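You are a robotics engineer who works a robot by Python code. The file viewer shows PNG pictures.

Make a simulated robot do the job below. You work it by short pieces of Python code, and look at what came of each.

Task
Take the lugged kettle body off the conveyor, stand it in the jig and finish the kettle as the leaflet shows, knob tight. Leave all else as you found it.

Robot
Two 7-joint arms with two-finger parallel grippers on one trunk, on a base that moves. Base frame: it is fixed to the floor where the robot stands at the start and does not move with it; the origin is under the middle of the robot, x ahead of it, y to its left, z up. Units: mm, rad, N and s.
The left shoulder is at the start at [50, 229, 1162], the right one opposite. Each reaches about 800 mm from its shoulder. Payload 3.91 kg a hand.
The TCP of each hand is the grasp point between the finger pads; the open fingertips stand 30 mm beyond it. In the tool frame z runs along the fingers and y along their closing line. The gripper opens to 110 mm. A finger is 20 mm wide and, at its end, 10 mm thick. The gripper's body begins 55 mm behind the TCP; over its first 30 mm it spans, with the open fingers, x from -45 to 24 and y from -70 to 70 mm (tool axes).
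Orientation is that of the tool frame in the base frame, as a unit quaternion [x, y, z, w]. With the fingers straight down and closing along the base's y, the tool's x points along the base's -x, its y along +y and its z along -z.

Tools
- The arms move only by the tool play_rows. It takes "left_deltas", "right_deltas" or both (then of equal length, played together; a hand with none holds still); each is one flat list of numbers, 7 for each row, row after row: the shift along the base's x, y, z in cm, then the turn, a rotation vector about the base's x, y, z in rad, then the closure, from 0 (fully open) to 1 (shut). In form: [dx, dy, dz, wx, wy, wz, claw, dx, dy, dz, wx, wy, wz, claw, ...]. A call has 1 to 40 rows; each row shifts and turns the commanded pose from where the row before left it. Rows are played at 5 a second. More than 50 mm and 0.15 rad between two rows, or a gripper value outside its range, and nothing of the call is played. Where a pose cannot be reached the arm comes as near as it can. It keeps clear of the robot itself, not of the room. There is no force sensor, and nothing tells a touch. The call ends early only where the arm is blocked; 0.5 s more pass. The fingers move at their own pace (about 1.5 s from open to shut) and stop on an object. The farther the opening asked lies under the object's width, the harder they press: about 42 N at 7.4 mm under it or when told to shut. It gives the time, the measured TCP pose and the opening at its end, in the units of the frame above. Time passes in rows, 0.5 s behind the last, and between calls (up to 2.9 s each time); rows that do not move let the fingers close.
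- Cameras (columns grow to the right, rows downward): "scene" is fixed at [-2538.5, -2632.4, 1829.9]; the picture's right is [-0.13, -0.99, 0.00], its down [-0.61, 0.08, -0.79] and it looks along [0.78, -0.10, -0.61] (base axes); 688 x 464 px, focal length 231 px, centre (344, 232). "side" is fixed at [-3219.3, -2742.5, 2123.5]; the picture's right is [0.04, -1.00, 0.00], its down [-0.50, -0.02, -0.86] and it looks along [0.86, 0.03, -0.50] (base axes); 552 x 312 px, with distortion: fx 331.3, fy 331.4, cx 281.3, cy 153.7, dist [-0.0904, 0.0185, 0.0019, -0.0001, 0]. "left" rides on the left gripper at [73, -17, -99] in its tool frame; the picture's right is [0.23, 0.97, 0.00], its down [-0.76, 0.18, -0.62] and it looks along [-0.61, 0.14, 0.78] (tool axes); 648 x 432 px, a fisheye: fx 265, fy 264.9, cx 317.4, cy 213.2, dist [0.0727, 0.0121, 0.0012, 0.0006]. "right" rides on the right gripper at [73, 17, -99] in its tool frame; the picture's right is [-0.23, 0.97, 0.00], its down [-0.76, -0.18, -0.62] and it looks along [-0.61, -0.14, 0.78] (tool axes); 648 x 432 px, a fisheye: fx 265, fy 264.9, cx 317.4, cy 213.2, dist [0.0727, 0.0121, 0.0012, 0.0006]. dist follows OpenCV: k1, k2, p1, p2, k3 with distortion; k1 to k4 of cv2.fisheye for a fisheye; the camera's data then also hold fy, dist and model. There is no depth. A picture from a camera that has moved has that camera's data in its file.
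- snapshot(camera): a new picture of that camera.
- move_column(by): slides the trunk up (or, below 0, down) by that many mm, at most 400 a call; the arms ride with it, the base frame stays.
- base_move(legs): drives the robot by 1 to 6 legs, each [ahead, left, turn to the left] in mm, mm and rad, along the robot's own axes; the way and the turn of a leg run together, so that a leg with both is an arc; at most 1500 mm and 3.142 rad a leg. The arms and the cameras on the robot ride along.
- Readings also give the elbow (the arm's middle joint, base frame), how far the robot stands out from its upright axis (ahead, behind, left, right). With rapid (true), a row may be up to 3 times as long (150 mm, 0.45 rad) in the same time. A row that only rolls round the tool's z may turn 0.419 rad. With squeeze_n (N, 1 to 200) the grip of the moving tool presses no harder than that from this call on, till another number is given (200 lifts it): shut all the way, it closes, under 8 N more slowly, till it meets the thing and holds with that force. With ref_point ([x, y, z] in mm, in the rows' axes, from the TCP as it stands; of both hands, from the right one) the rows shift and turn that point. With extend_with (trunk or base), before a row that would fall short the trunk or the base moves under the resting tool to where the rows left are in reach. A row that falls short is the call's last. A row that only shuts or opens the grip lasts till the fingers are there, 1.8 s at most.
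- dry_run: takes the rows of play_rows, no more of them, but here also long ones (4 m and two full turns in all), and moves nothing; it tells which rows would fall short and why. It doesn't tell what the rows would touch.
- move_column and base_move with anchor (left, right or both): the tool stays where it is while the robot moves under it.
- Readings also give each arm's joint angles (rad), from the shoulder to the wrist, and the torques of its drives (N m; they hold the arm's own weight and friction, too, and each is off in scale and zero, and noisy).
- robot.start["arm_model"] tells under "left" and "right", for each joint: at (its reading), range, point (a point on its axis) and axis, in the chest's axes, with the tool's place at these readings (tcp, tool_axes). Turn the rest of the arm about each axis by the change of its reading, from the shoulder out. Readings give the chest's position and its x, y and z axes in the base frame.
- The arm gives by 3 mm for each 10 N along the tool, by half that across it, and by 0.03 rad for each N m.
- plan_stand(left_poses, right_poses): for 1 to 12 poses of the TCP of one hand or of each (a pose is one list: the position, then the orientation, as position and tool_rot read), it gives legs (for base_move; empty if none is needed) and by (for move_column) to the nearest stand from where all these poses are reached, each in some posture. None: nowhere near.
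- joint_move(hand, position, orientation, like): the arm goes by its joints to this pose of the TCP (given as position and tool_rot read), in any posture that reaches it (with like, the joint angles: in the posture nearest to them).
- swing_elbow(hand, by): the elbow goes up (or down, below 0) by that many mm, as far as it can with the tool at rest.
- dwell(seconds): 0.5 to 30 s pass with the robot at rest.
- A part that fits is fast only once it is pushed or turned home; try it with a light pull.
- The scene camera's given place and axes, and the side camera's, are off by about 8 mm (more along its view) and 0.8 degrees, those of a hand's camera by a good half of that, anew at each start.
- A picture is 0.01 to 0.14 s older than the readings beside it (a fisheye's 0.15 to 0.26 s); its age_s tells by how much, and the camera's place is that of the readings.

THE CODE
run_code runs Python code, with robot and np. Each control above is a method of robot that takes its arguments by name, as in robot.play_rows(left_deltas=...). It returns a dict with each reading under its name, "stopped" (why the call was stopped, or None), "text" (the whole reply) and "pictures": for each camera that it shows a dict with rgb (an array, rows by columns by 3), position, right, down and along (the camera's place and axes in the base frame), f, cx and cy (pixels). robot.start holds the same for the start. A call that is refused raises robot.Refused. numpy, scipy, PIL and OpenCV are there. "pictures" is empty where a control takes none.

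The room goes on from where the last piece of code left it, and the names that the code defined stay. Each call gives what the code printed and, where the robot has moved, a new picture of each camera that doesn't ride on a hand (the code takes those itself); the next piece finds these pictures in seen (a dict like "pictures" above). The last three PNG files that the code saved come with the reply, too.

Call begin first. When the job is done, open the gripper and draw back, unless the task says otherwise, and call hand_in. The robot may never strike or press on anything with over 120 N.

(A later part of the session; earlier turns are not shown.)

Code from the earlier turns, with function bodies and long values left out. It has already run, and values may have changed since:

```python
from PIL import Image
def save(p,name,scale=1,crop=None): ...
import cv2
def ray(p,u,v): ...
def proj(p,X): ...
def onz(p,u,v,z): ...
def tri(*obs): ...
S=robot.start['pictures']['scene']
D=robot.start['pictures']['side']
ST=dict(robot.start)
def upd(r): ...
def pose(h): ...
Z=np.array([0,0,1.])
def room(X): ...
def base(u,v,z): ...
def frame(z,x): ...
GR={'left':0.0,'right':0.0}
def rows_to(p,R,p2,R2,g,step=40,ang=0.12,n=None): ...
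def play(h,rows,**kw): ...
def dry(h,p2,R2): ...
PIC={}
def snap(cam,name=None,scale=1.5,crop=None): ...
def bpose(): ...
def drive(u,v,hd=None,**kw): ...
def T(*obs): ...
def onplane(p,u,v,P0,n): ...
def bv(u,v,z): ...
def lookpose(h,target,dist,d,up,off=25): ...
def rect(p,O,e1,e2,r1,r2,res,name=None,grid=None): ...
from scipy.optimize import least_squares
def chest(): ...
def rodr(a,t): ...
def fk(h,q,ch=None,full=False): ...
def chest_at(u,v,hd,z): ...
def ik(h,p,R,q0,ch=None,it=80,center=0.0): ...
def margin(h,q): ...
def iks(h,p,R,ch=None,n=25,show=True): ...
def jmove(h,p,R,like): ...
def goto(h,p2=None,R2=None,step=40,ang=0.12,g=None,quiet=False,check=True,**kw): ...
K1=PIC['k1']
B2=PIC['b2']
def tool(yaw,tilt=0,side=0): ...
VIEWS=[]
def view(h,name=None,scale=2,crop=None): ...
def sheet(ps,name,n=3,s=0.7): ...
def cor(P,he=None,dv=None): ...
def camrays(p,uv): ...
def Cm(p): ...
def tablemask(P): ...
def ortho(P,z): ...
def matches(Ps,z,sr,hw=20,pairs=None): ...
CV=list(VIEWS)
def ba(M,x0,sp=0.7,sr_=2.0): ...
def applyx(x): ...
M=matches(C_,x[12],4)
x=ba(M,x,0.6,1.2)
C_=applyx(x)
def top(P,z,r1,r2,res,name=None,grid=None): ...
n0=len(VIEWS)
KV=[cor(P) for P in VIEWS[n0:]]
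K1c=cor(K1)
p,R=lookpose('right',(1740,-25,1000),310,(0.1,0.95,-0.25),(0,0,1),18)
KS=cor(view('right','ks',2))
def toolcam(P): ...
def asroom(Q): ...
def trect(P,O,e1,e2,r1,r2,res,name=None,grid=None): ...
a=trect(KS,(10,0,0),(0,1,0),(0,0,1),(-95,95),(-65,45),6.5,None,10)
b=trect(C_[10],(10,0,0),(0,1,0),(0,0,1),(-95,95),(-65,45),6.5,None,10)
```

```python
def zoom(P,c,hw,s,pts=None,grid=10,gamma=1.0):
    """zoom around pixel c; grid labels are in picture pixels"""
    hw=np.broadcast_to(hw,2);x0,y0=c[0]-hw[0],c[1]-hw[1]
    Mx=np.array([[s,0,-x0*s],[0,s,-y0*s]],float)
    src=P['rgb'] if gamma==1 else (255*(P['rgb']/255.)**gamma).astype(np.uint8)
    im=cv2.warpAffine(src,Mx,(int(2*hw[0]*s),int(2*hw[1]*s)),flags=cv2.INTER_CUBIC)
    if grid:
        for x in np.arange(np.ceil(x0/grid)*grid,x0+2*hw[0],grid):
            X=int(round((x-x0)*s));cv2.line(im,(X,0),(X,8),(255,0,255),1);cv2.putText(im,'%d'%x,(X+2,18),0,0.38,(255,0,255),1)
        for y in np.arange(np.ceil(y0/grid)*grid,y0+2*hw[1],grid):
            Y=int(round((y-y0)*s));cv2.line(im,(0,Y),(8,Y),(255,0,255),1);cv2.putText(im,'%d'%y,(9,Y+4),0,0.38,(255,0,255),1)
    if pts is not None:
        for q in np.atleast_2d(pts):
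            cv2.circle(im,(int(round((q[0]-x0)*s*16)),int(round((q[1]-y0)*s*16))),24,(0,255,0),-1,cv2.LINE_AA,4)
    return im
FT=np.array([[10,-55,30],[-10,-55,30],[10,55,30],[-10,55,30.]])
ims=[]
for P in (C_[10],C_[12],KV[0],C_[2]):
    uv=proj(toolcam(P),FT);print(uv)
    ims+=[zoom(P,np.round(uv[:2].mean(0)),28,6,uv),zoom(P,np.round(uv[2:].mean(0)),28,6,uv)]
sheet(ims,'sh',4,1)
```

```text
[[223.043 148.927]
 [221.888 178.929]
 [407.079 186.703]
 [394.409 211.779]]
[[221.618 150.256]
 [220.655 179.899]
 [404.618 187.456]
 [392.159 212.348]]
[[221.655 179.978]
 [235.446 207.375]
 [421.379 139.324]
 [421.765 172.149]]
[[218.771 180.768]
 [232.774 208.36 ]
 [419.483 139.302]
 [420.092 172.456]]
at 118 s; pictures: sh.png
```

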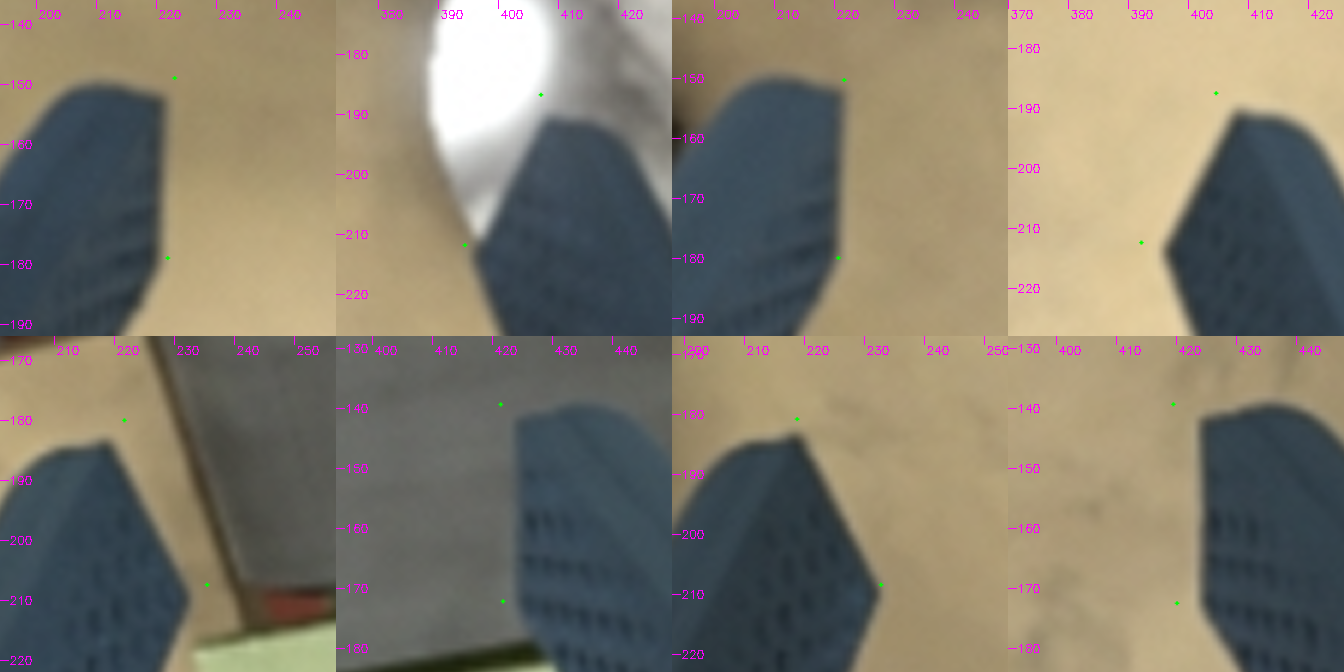

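```python
NOM={}
for h in('left','right'):
    Q=[toolcam(P) for P in CV if P['hand']==h]
    print(h,np.mean([q['position'] for q in Q],0),np.std([q['position'] for q in Q],0),np.mean([q['along'] for q in Q],0),np.std([q['along'] for q in Q],0))
    NOM[h]=dict(Q[0]);NOM[h].update({k:np.mean([q[k] for q in Q],0) for k in('position','right','down','along')})
FO={'left':np.array([(221.3,152),(220.5,180.5),(408,189.3),(396,213.5)]),'right':np.array([(219,183.3),(232.5,210),(424,141.3),(424,172.5)])}
def ba2(M,x0,sp=0.6,sr_=1.2,wf=0.5,free=False):
    I=M[:,0].astype(int);J=M[:,1].astype(int);ri=camrays(CV[0],M[:,2:4]);rj=camrays(CV[0],M[:,4:6])
    def f(x,parts=False):
        ex=x[-3:];x=x[:-3]
        Ps=[cor(P,x[0:6] if P['hand']=='left' else x[6:12],x[13+6*k:19+6*k]) for k,P in enumerate(CV)]
        o=np.array([P['position'] for P in Ps]);C=np.array([Cm(P) for P in Ps])
        def hit(I,r):
            d=np.einsum('nij,nj->ni',C[I],r);return (o[I]+d*((x[12]-o[I,2])/d[:,2])[:,None])[:,:2],o[I,2]-x[12]
        a,ha=hit(I,ri);b,hb=hit(J,rj);e=(a-b)*(600/(ha+hb))[:,None]
        F=np.sign(FT)*(np.abs(FT)+ex)
        ef=np.r_[(proj(cor(NOM['left'],x[:6]),F)-FO['left']).ravel(),(proj(cor(NOM['right'],x[6:12]),F)-FO['right']).ravel()]
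        if parts:return e,ef
        e=e/0.6;n2=(e**2).sum(1,keepdims=True);e=e*np.sqrt(4*np.log1p(n2/4)/(n2+1e-12))*0.5
        dv=x[13:].reshape(-1,6)
        return np.r_[e.ravel(),(dv[:,:3]/sp).ravel(),(dv[:,3:]/sr_).ravel(),x[0:3]/4,x[6:9]/4,x[3:6]/8,x[9:12]/8,ef/wf,ex/(3 if free else 0.01)]
    s=least_squares(f,np.r_[x0,0,0,0],max_nfev=25);e,ef=f(s.x,True)
    print('cost',s.cost,'median',np.median(np.linalg.norm(e,axis=1)),'z',s.x[12],'\nL',s.x[:6],'\nR',s.x[6:12],'\nef',ef,'ex',s.x[-3:],'\ndv rms',s.x[13:-3].reshape(-1,6).std(0));return s.x[:-3]
xa=ba2(M,x);xb=ba2(M,x,free=True)
```

```text
left [ 73.383 -16.971 -98.591] [0.668 1.059 0.518] [-0.607  0.141  0.782] [0.001 0.001 0.001]
right [ 72.843  16.963 -99.381] [0.782 0.914 0.519] [-0.607 -0.141  0.782] [0.001 0.001 0.001]
cost 146.79854512533132 median 0.15731612049607013 z 818.631548194987 
L [ 0.367 -4.707 -4.957 -0.572  5.208 -0.204] 
R [-2.202 -3.4    9.439 -2.756  3.105 -0.832] 
ef [ 0.367 -0.833  0.175  0.842 -0.053 -0.12  -0.927  0.851 -0.03  -1.091  0.72   0.093 -0.494 -0.704 -0.283  1.644] ex [-0.004  0.002 -0.   ] 
dv rms [0.637 0.547 0.547 0.333 0.5   0.703]
cost 127.54456509132234 median 0.1576678363674886 z 821.0306534233019 
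L [ 0.38  -3.726 -7.441 -0.655  5.197 -0.293] 
R [-2.198 -2.404  6.95  -2.868  3.101 -0.805] 
ef [-0.142 -0.221 -0.253 -0.169 -0.031  0.546 -0.224  0.143 -0.    -0.314 -0.02  -0.68  -0.131  0.081  0.046  0.585] ex [-0.447  0.846 -1.166] 
dv rms [0.551 0.523 0.524 0.401 0.433 0.702]
at 118 s; pictures: none, as the robot has not moved
```

```python
x=xb;C_=applyx(x);ZT=x[12]
KV=[cor(P) for P in KV];KS=cor(KS)
def circ(c,r,n=48,e1=(1,0,0),e2=(0,1,0)):
    t=np.linspace(0,2*np.pi,n,endpoint=False);return np.array([bv(*(np.array(c)+r*np.cos(a)*np.array(e1)+r*np.sin(a)*np.array(e2))) for a in t])
c=(1755.5,-23.5,1050)
ims=[]
for P in KV+[KS]:
    uv=proj(P,circ(c,48.5));ims.append(zoom(P,np.round(uv.mean(0)),(70,60),5,uv))
sheet(ims,'sh',2,1)
ims=[]
tip=bv(1624,-35,1043)
for P in KV[:2]+[KS]:
    uv=proj(P,tip);ims.append(zoom(P,np.round(uv.mean(0)),(30,40),7,uv))
sheet(ims,'sh2',3,1)
```

```text
at 118 s; pictures: sh.png, sh2.png
```

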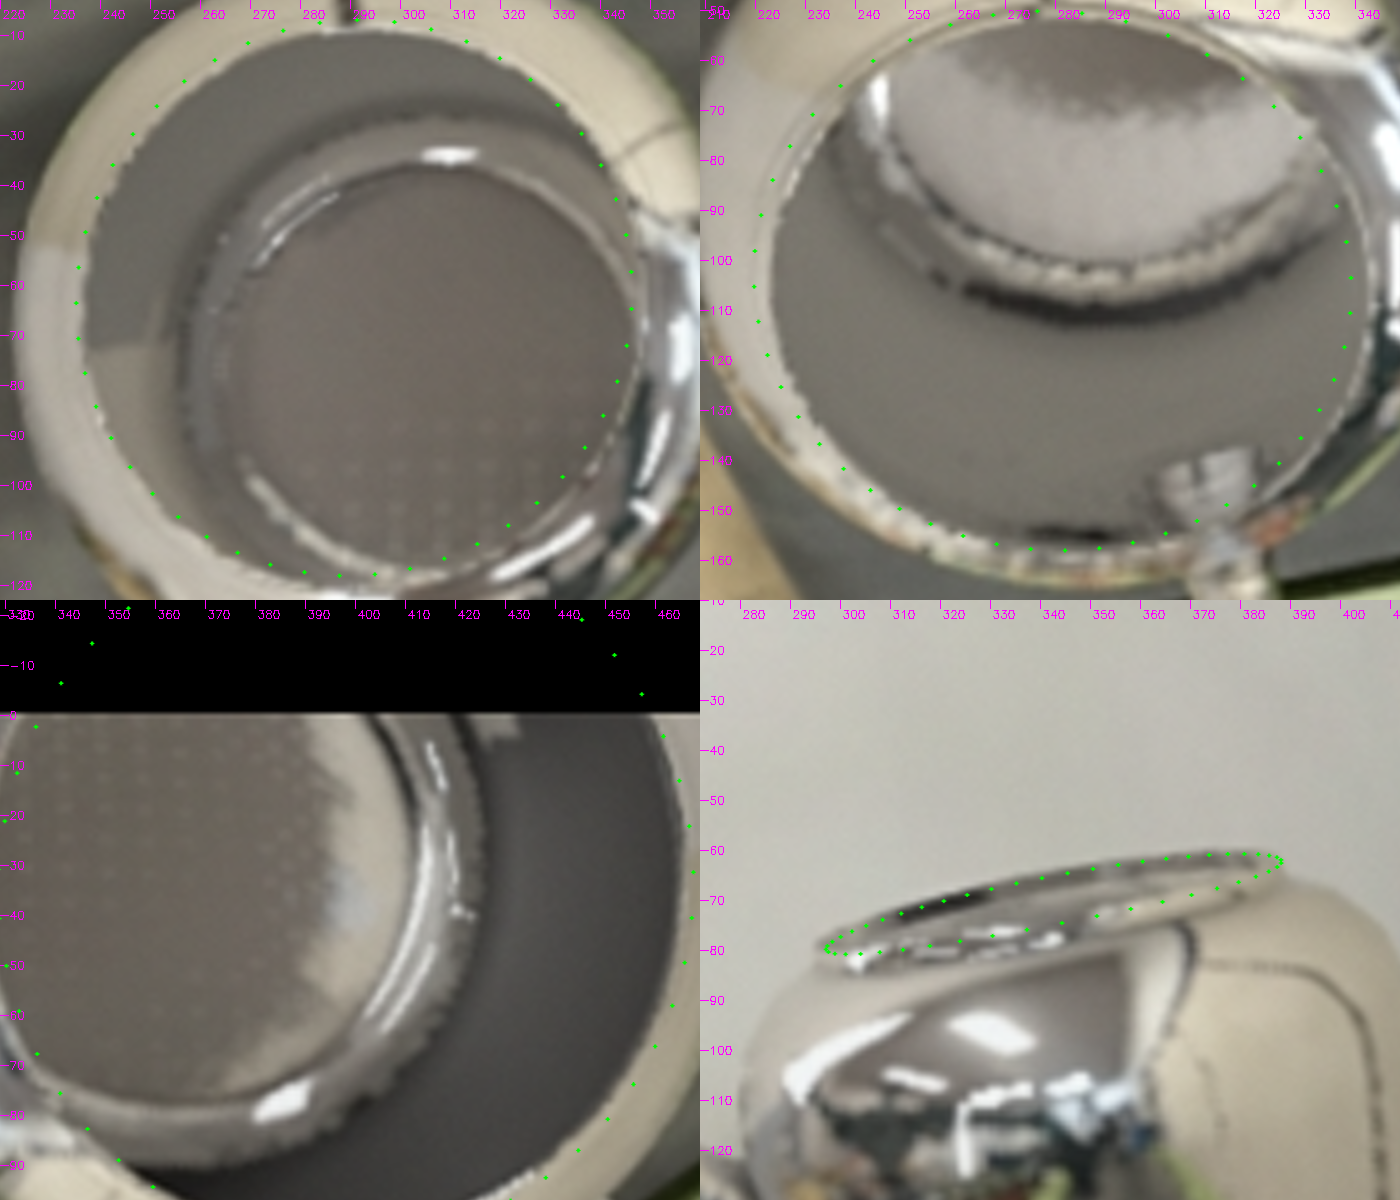

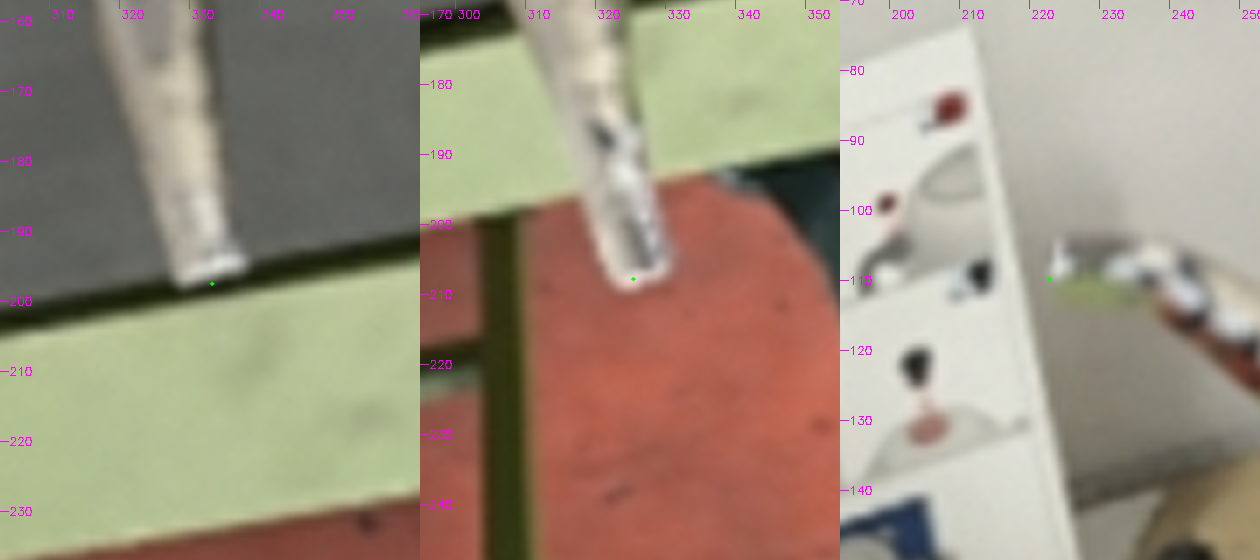

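```python
def grip(h,w,n=2,**kw):
    GR[h]=float(np.clip(1-w/110,0,1));r=play(h,[[0,0,0,0,0,0,GR[h]]]*n,**kw);print(h,'width',ST[h+'_width']);return r
KC=np.array([1754.5,-25,1050]);KY=94.7
Rk=tool(KY)
print(dry('right',bv(1754.5,-25,1120),Rk))
o=iks('right',bv(1754.5,-25,1120),Rk)
goto('right',bv(1710,-130,1160),tool(KY,35),g=1-40/110)
```

```text
every row is in reach
[ 1.94  0.48 -1.85  0.82 -1.26  1.72 -0.55] margin 0.29 elbow [1604. -281. 1260.]
[ 1.92  0.48 -1.79  0.82  1.83 -1.74  2.6 ] margin 0.27 elbow [1606. -281. 1254.]
[ 2.01 -0.27  2.04  0.82  1.03  1.63 -1.32] margin 0.13 elbow [1477. -138. 1283.]
[ 1.94 -0.3   1.84  0.82 -1.93 -1.7   1.78] margin 0.10 elbow [1476. -129. 1265.]
right room [1710.902 -130.229 1158.5  ] err [ 0.902 -0.229 -1.5  ] rot err 0.007 w 40.2 q [ 1.49  1.16 -0.97  1.65 -1.35  1.52 -0.33]
at 120 s; pictures: scene, side
```

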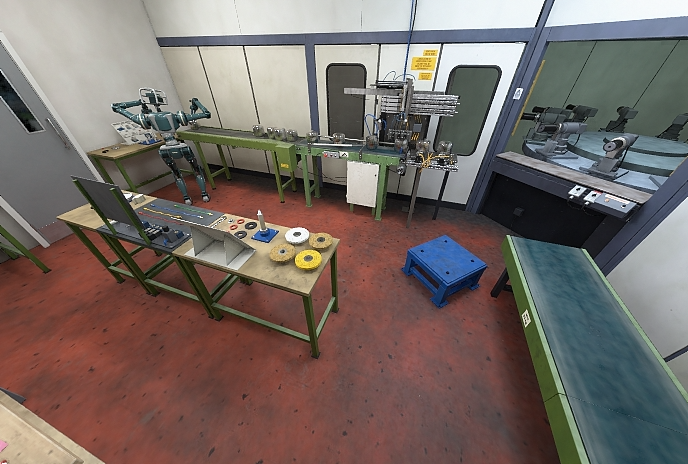

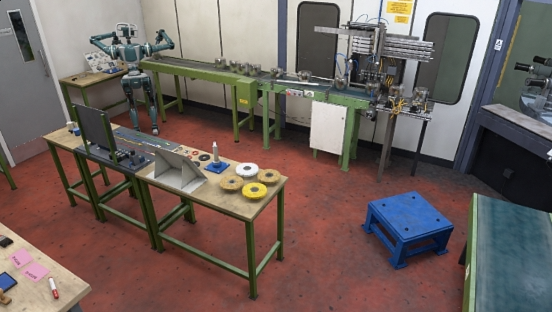

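```python
goto('right',bv(1754.5,-25,1105),Rk,step=25)
P=cor(view('right'));PIC['k3']=P
uv=np.vstack([proj(P,circ(KC,48.5)),proj(P,bv(1626,-35.5,1044.5))])
Image.fromarray(zoom(P,(324,170),(324,170),2.2,uv,50)).save('c.png')
print(ST['right_joint torques'])
```

```text
right room [1753.556  -26.269 1102.9  ] err [-0.944 -1.269 -2.1  ] rot err 0.004 w 40.2 q [ 1.7   0.5  -1.3   0.85 -1.71  1.89 -0.51]
[15.99, 0.93, 4.14, 2.2, -0.05, 0.07, 0.04]
at 122 s; pictures: scene, side, c.png
```

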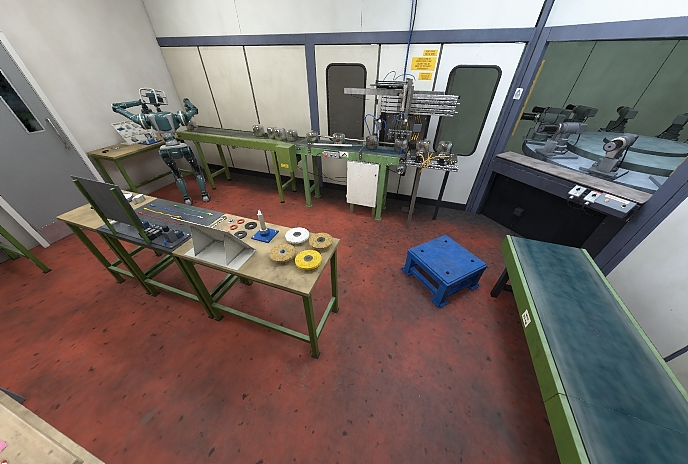

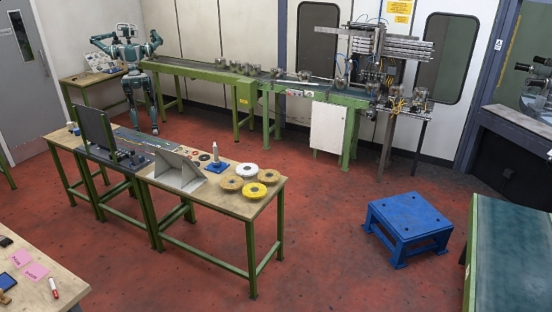

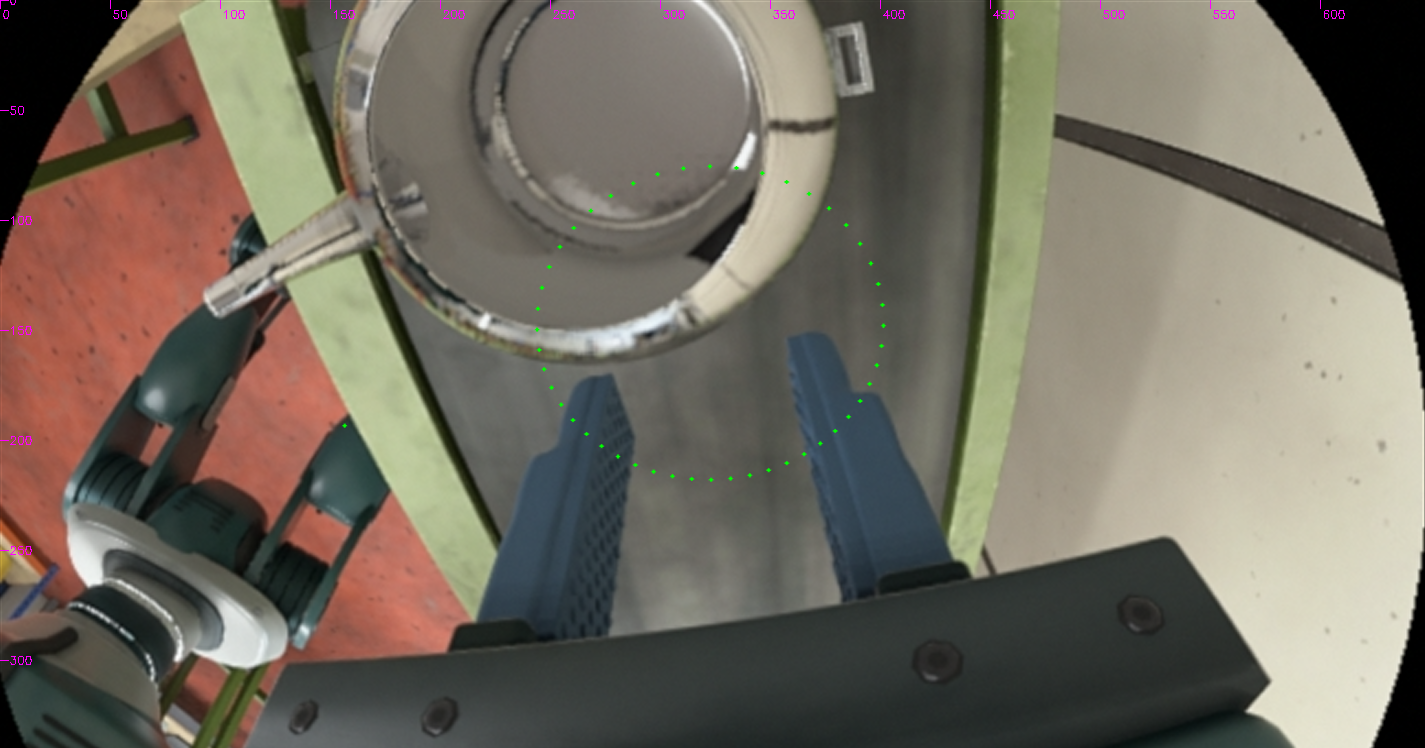

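```python
print(room(P['position']),P['age_s'],room(P['tcp'][0]))
P2=cor(view('right'))
sheet([top(Q,1050,(1560,1880),(-130,140),2.1,grid=20) for Q in (P,P2)]+[top(Q,912,(1500,1980),(-230,175),1.4,grid=40) for Q in (P2,KV[1])],'sh',2,1)
sc=robot.snapshot(camera='scene')['pictures']['scene'];sd=robot.snapshot(camera='side')['pictures']['side']
sheet([zoom(S,(260,135),(110,35),6),zoom(sc,(260,135),(110,35),6),zoom(D,(230,65),(110,35),6),zoom(sd,(230,65),(110,35),6)],'sh2',1,0.8)
```

```text
[1761.436   47.824 1195.969] 0.188 [1753.514  -25.732 1102.6  ]
at 123 s; pictures: scene, side, sh.png, sh2.png
```

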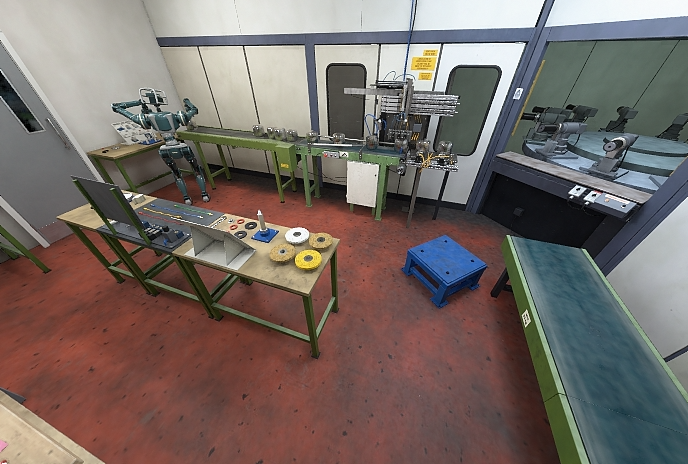

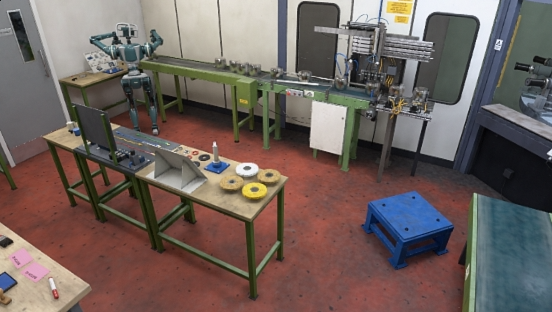

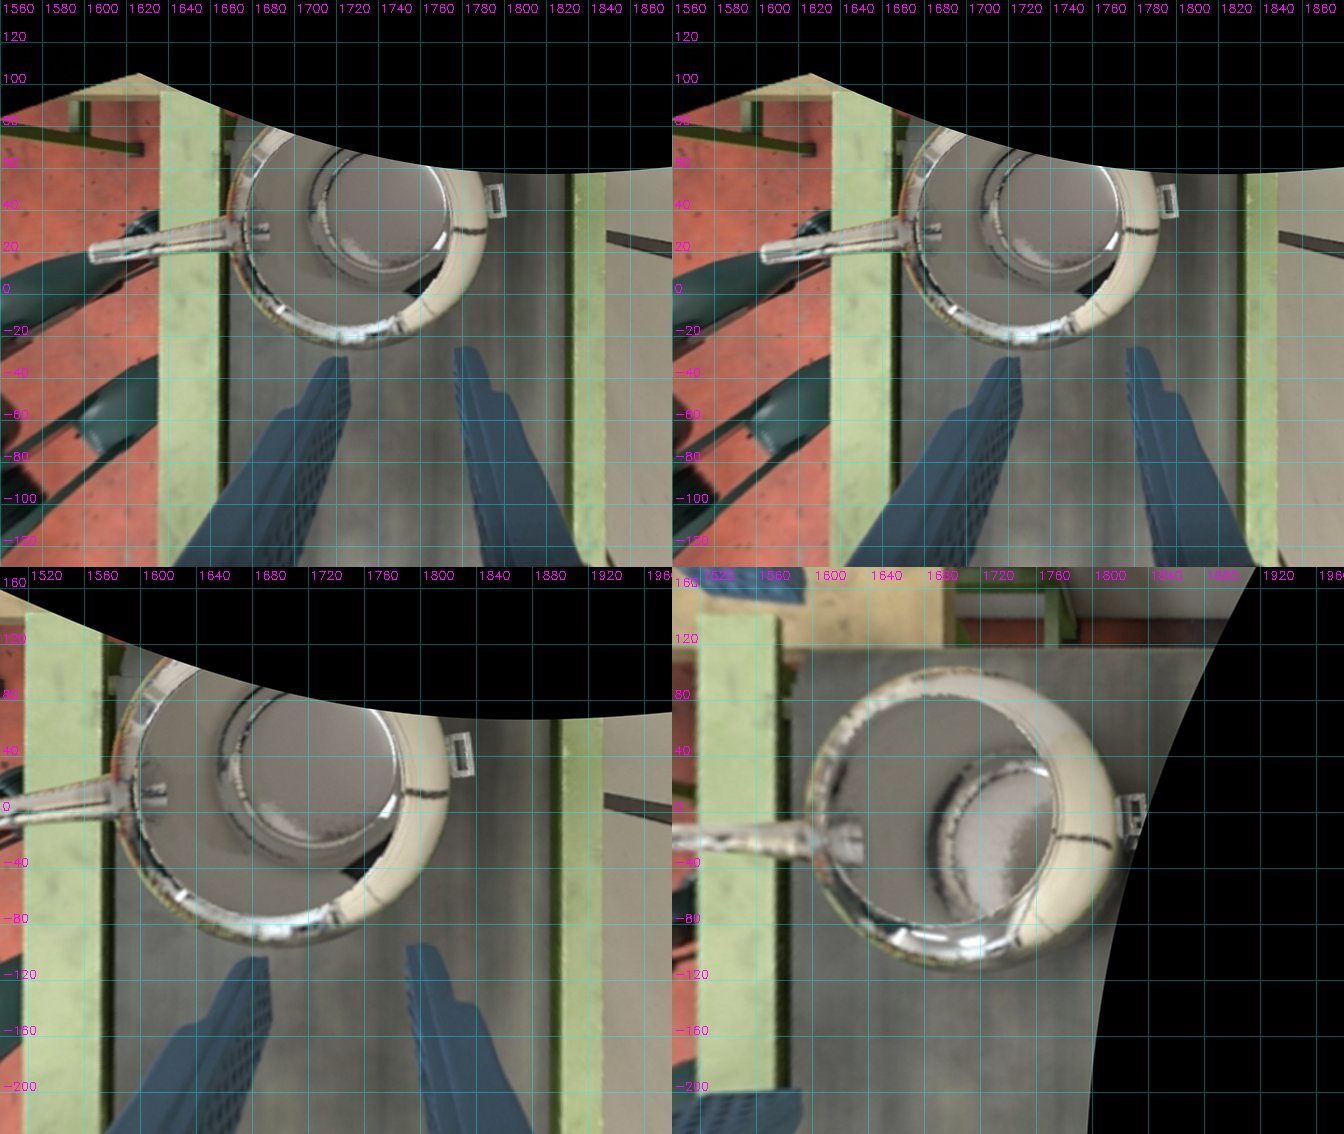

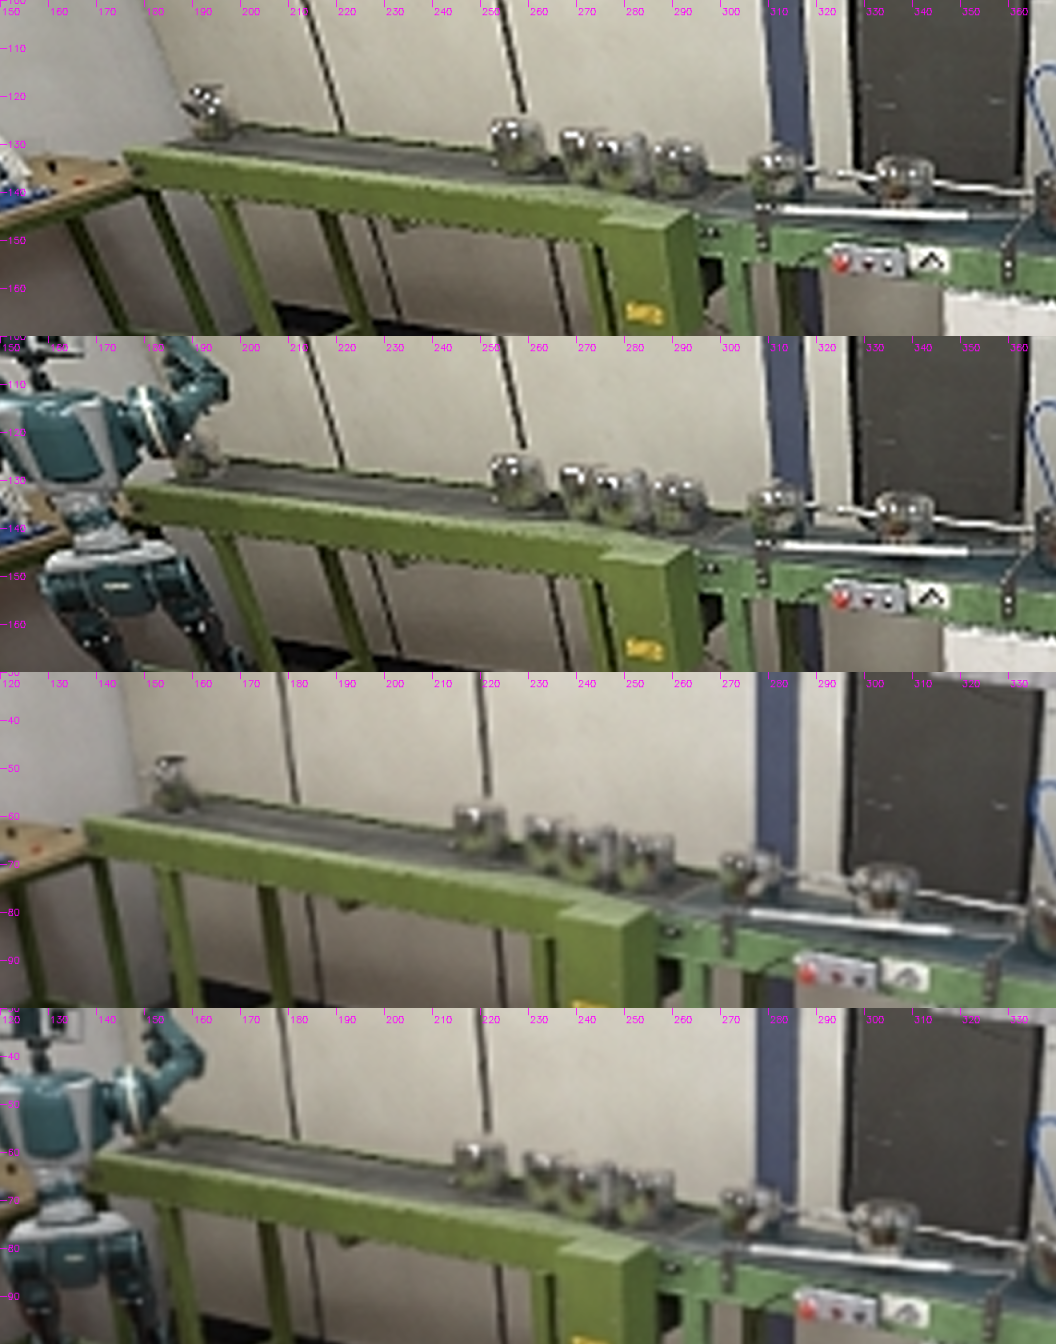

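```python
for Q in VIEWS[-12:]: print(Q['hand'],room(Q['chest'][0]),np.round(Q['base'],3),room(Q['tcp'][0]))
print(ST['text'])
qa=np.array([1.49,1.16,-0.97,1.65,-1.35,1.52,-0.33]);qb=np.array([1.7,0.5,-1.3,0.85,-1.71,1.89,-0.51])
for s in np.linspace(0,1,6):
    p,R=fk('right',qa+(qb-qa)*s);print(room(p),room(p+R.apply([0,0,30])))
```

```text
left [1082.252 -254.867 1163.8  ] [1081.335 -259.783    1.565] [820.519 397.941 981.5  ]
left [1082.246 -256.209 1160.7  ] [1081.335 -259.783    1.565] [799.952 370.04  978.6  ]
left [1082.156 -256.253 1160.7  ] [1081.335 -259.783    1.565] [ 951.057  300.156 1019.6  ]
left [1082.246 -256.209 1160.7  ] [1081.335 -259.783    1.565] [1058.254  299.929 1050.6  ]
left [1082.243 -256.88  1160.8  ] [1081.335 -259.783    1.565] [1121.435  297.579 1080.7  ]
left [1081.574 -256.43  1160.3  ] [1081.335 -259.783    1.565] [ 949.234  302.49  1079.6  ]
right [1129.605 -256.562 1161.8  ] [1128.951 -252.982    0.791] [1670.536  -39.525 1180.9  ]
right [1129.56  -256.473 1161.8  ] [1128.951 -252.982    0.791] [1760.198  -50.315 1170.8  ]
right [1128.312 -255.751 1163.1  ] [1128.951 -252.982    0.791] [1768.863 -110.73  1148.8  ]
right [1128.981 -255.978 1158.   ] [1128.951 -252.982    0.791] [1703.913 -219.909 1013.5  ]
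right [1129.249 -256.069 1162.2  ] [1128.951 -252.982    0.791] [1753.514  -25.732 1102.6  ]
right [1129.249 -256.069 1162.2  ] [1128.951 -252.982    0.791] [1753.513  -25.956 1102.5  ]
t: 122.8
left_position: [1214.1, -408.4, 1149.7]
left_tool_rot: [0.982, 0.169, 0.084, -0.014]
left_width: 110.0
left_joint angles: [2.363, 0.869, -1.925, 1.99, -1.161, 1.541, 1.052]
left_joint torques: [11.51, -1.62, 5.57, -2.57, -0.36, -0.03, -0.08]
left_elbow: [945.6, -233.3, 1306.3]
right_position: [1560.5, -800.2, 1102.5]
right_tool_rot: [0.827, 0.562, -0.001, 0.0]
right_width: 40.2
right_joint angles: [1.695, 0.497, -1.299, 0.859, -1.709, 1.892, -0.51]
right_joint torques: [16.35, 0.72, 4.1, 2.11, -0.06, 0.07, 0.04]
right_elbow: [1328.3, -965.7, 1203.9]
trunk travel left (down, up): [-382.0, 121.0]
robot x, y, heading: [900.0, -727.0, 0.332]
stands out: [690.0, 295.0, 521.0, 425.0]
chest position: [898.9, -729.9, 1162.2]
chest axes: [[0.9458, 0.3248, 0.0], [-0.3248, 0.9458, 0.0], [0.0, 0.0, 1.0]]
[1709.449 -127.534 1158.019] [1708.151 -110.329 1133.477]
[1729.932 -102.327 1142.582] [1728.365  -87.571 1116.509]
[1744.158  -78.437 1127.641] [1742.53   -66.713 1100.075]
[1752.8    -57.258 1115.415] [1751.41   -49.077 1086.586]
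[1756.631  -39.734 1107.911] [1755.829  -35.48  1078.225]
[1756.224  -26.277 1106.778] [1756.348  -26.166 1076.778]
at 123 s; pictures: none, as the robot has not moved
```

```python
goto('right',bv(1754,-25,1125),Rk,step=12)
goto('right',bv(1726,35,1125),Rk,step=12)
P=cor(view('right'));PIC['k4']=P
top(P,1050,(1580,1820),(-50,120),5,'c',10)
```

```text
right room [1752.99   -22.868 1126.1  ] err [-1.01   2.132  1.1  ] rot err 0.002 w 40.2 q [ 1.74  0.46 -1.3   0.79 -1.71  1.92 -0.54]
right room [1726.417   33.381 1126.2  ] err [ 0.417 -1.619  1.2  ] rot err 0.002 w 40.2 q [ 1.76  0.25 -1.32  0.56 -1.73  1.89 -0.56]
at 126 s; pictures: scene, side, c.png
```

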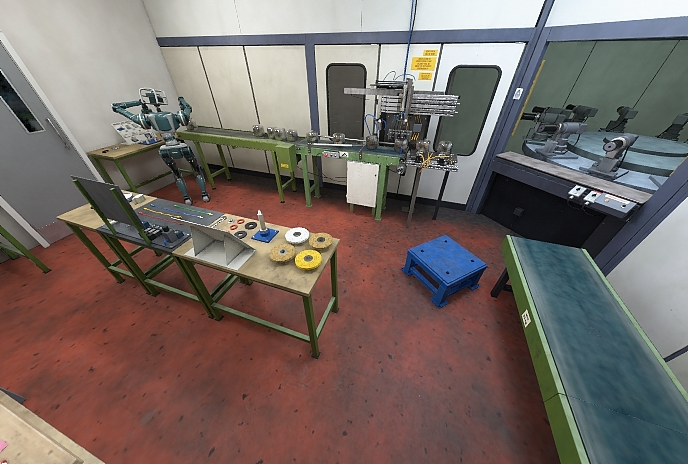

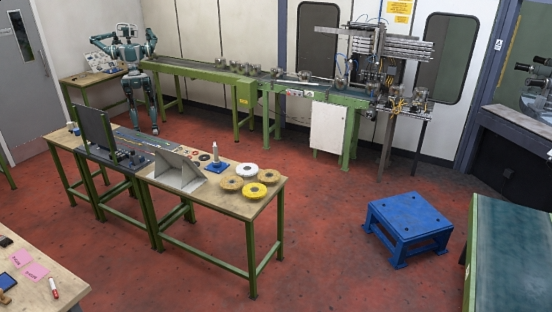

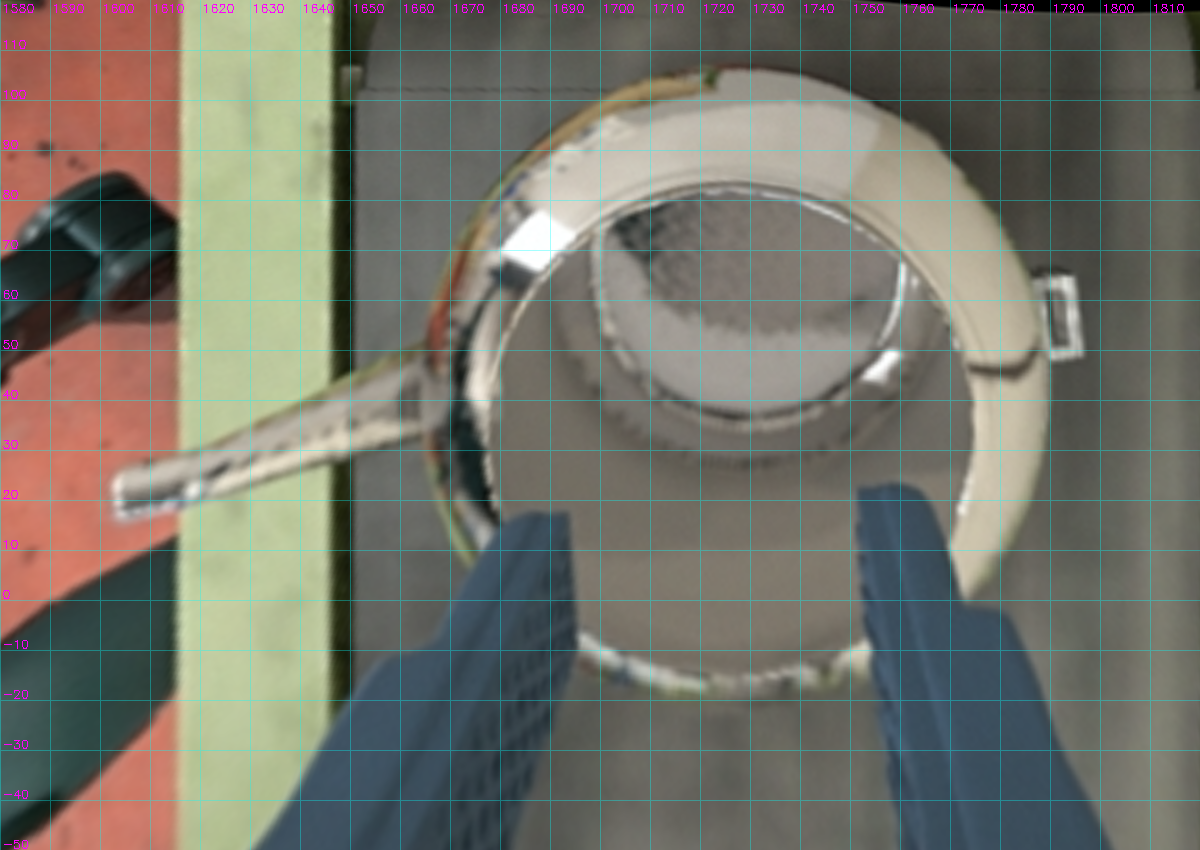

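```python
KC=np.array([1726.5,33.5,1050]);KY=96.9;Rk=tool(KY)
goto('right',bv(1726.5,33.5,1090),Rk,step=10)
Pa=cor(view('right'))
goto('right',bv(1726.5,33.5,1034),Rk,step=8)
goto('right',bv(1726.5,33.5,1034),Rk,step=8)
Pb=cor(view('right'))
print(ST['right_joint torques'])
sheet([zoom(Q,(324,170),(324,170),1.6,proj(Q,circ(KC,48.5)),50) for Q in(Pa,Pb)],'sh',1,1)
```

```text
right room [1727.317   34.495 1088.2  ] err [ 0.817  0.995 -1.8  ] rot err 0.006 w 40.2 q [ 1.69  0.31 -1.32  0.68 -1.72  1.83 -0.54]
right room [1725.7     33.027 1033.7  ] err [-0.8   -0.473 -0.3  ] rot err 0.005 w 40.2 q [ 1.59  0.35 -1.34  0.78 -1.73  1.76 -0.49]
right room [1725.566   33.072 1033.8  ] err [-0.934 -0.428 -0.2  ] rot err 0.004 w 40.2 q [ 1.59  0.35 -1.34  0.78 -1.73  1.76 -0.49]
[17.35, 1.13, 3.96, 2.18, -0.05, 0.06, 0.04]
at 130 s; pictures: scene, side, sh.png
```

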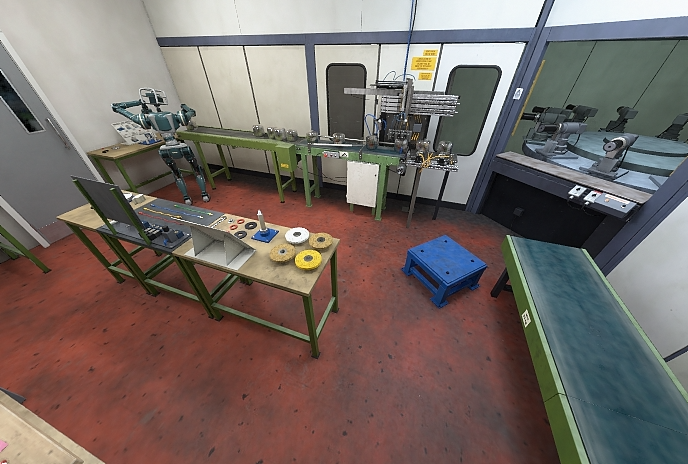

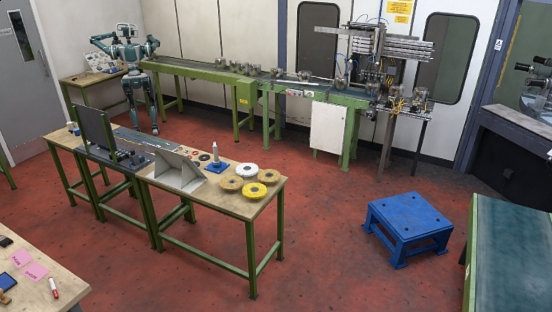

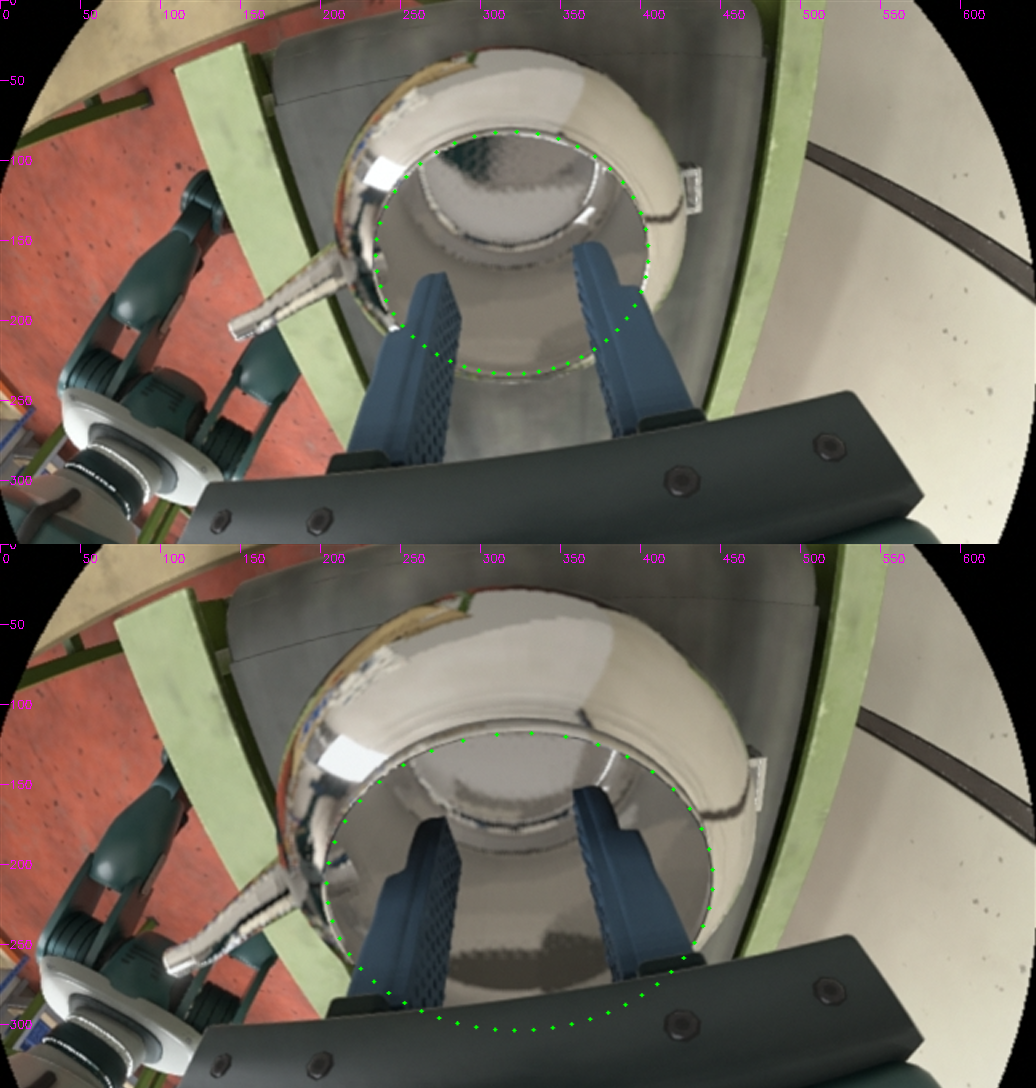

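```python
grip('right',58);grip('right',64);grip('right',70);grip('right',77,3)
Pa=cor(view('right'));print(ST['right_joint torques'])
goto('right',pose('right')[0]+20*Z,step=5)
Pb=cor(view('right'));print(ST['right_joint torques'],ST['right_width'])
sheet([zoom(Pa,(324,170),(324,170),1.6,proj(Pa,circ(KC,48.5)),50),zoom(Pb,(324,170),(324,170),1.6,proj(Pb,circ(KC+[0,0,20],48.5)),50)],'sh',1,1)
```

```text
right width 58.1
right width 61.6
right width 64.4
right width 67.2
[17.01, 1.17, 3.9, 2.19, -0.06, 0.14, 0.04]
right room [1726.242   34.187 1052.3  ] err [ 0.497  1.026 -1.8  ] rot err 0.002 w 67.2 q [ 1.62  0.35 -1.33  0.76 -1.72  1.78 -0.5 ]
[19.21, 0.89, 4.61, 2.47, -0.03, 0.06, 0.04] 67.2
at 148 s; pictures: scene, side, sh.png
```

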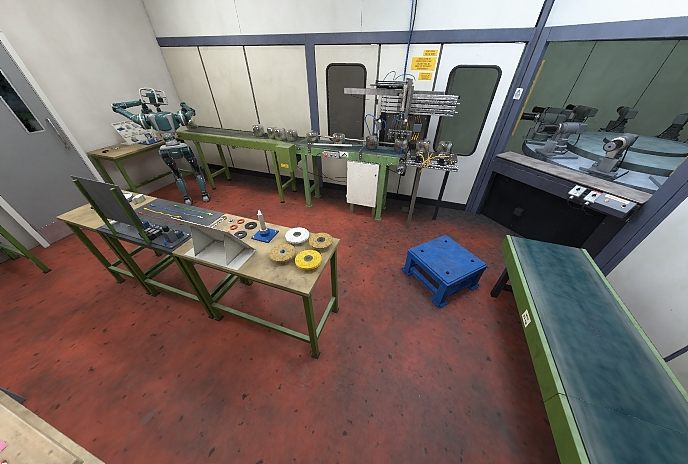

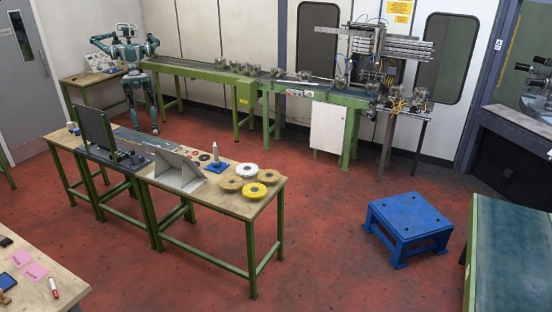

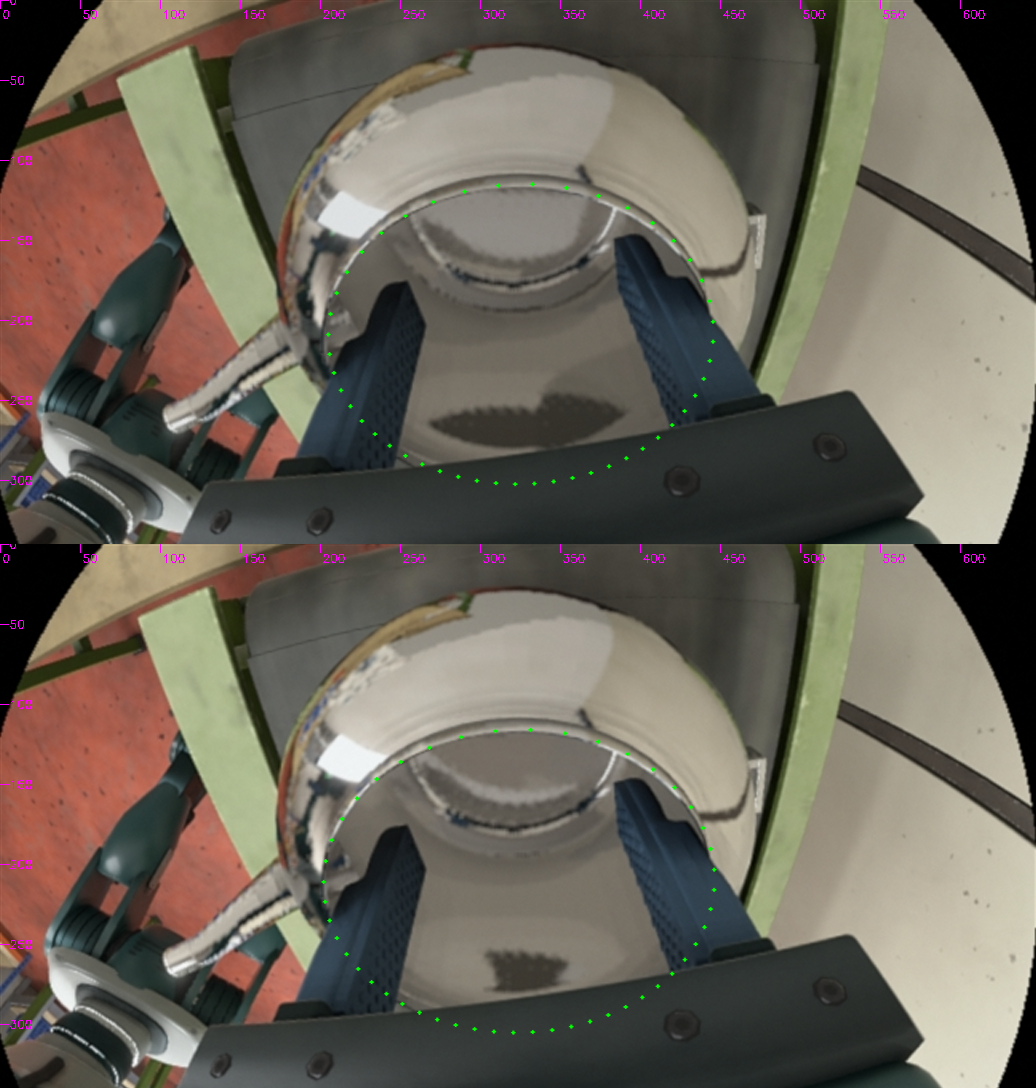

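```python
PIC['hold0']=Pb
goto('right',bv(1726,33,1115),Rk,step=12)
goto('right',bv(1610,-70,1115),tool(130),step=18,ang=0.07)
r=drive(1129,-253,np.pi/2)
print(room(pose('right')[0]),room(pose('left')[0]),ST['right_width'],ST['right_joint angles'])
P=cor(view('right','c',2))
```

```text
right room [1724.718   33.434 1116.3  ] err [-1.282  0.434  1.3  ] rot err 0.002 w 67.2 q [ 1.74  0.28 -1.33  0.62 -1.71  1.88 -0.56]
right room [1612.158  -71.947 1113.3  ] err [ 2.158 -1.947 -1.7  ] rot err 0.008 w 67.2 q [ 1.83  0.77 -1.48  1.66 -1.36  1.82 -0.57]
base [1133.214 -259.352    1.565] stands [529.0, 295.0, 521.0, 496.0]
[1345.145  213.048 1113.9  ] [ 928.57   147.267 1148.2  ] 67.2 [1.831, 0.771, -1.482, 1.651, -1.361, 1.819, -0.567]
at 166 s; pictures: scene, side, c.png
```

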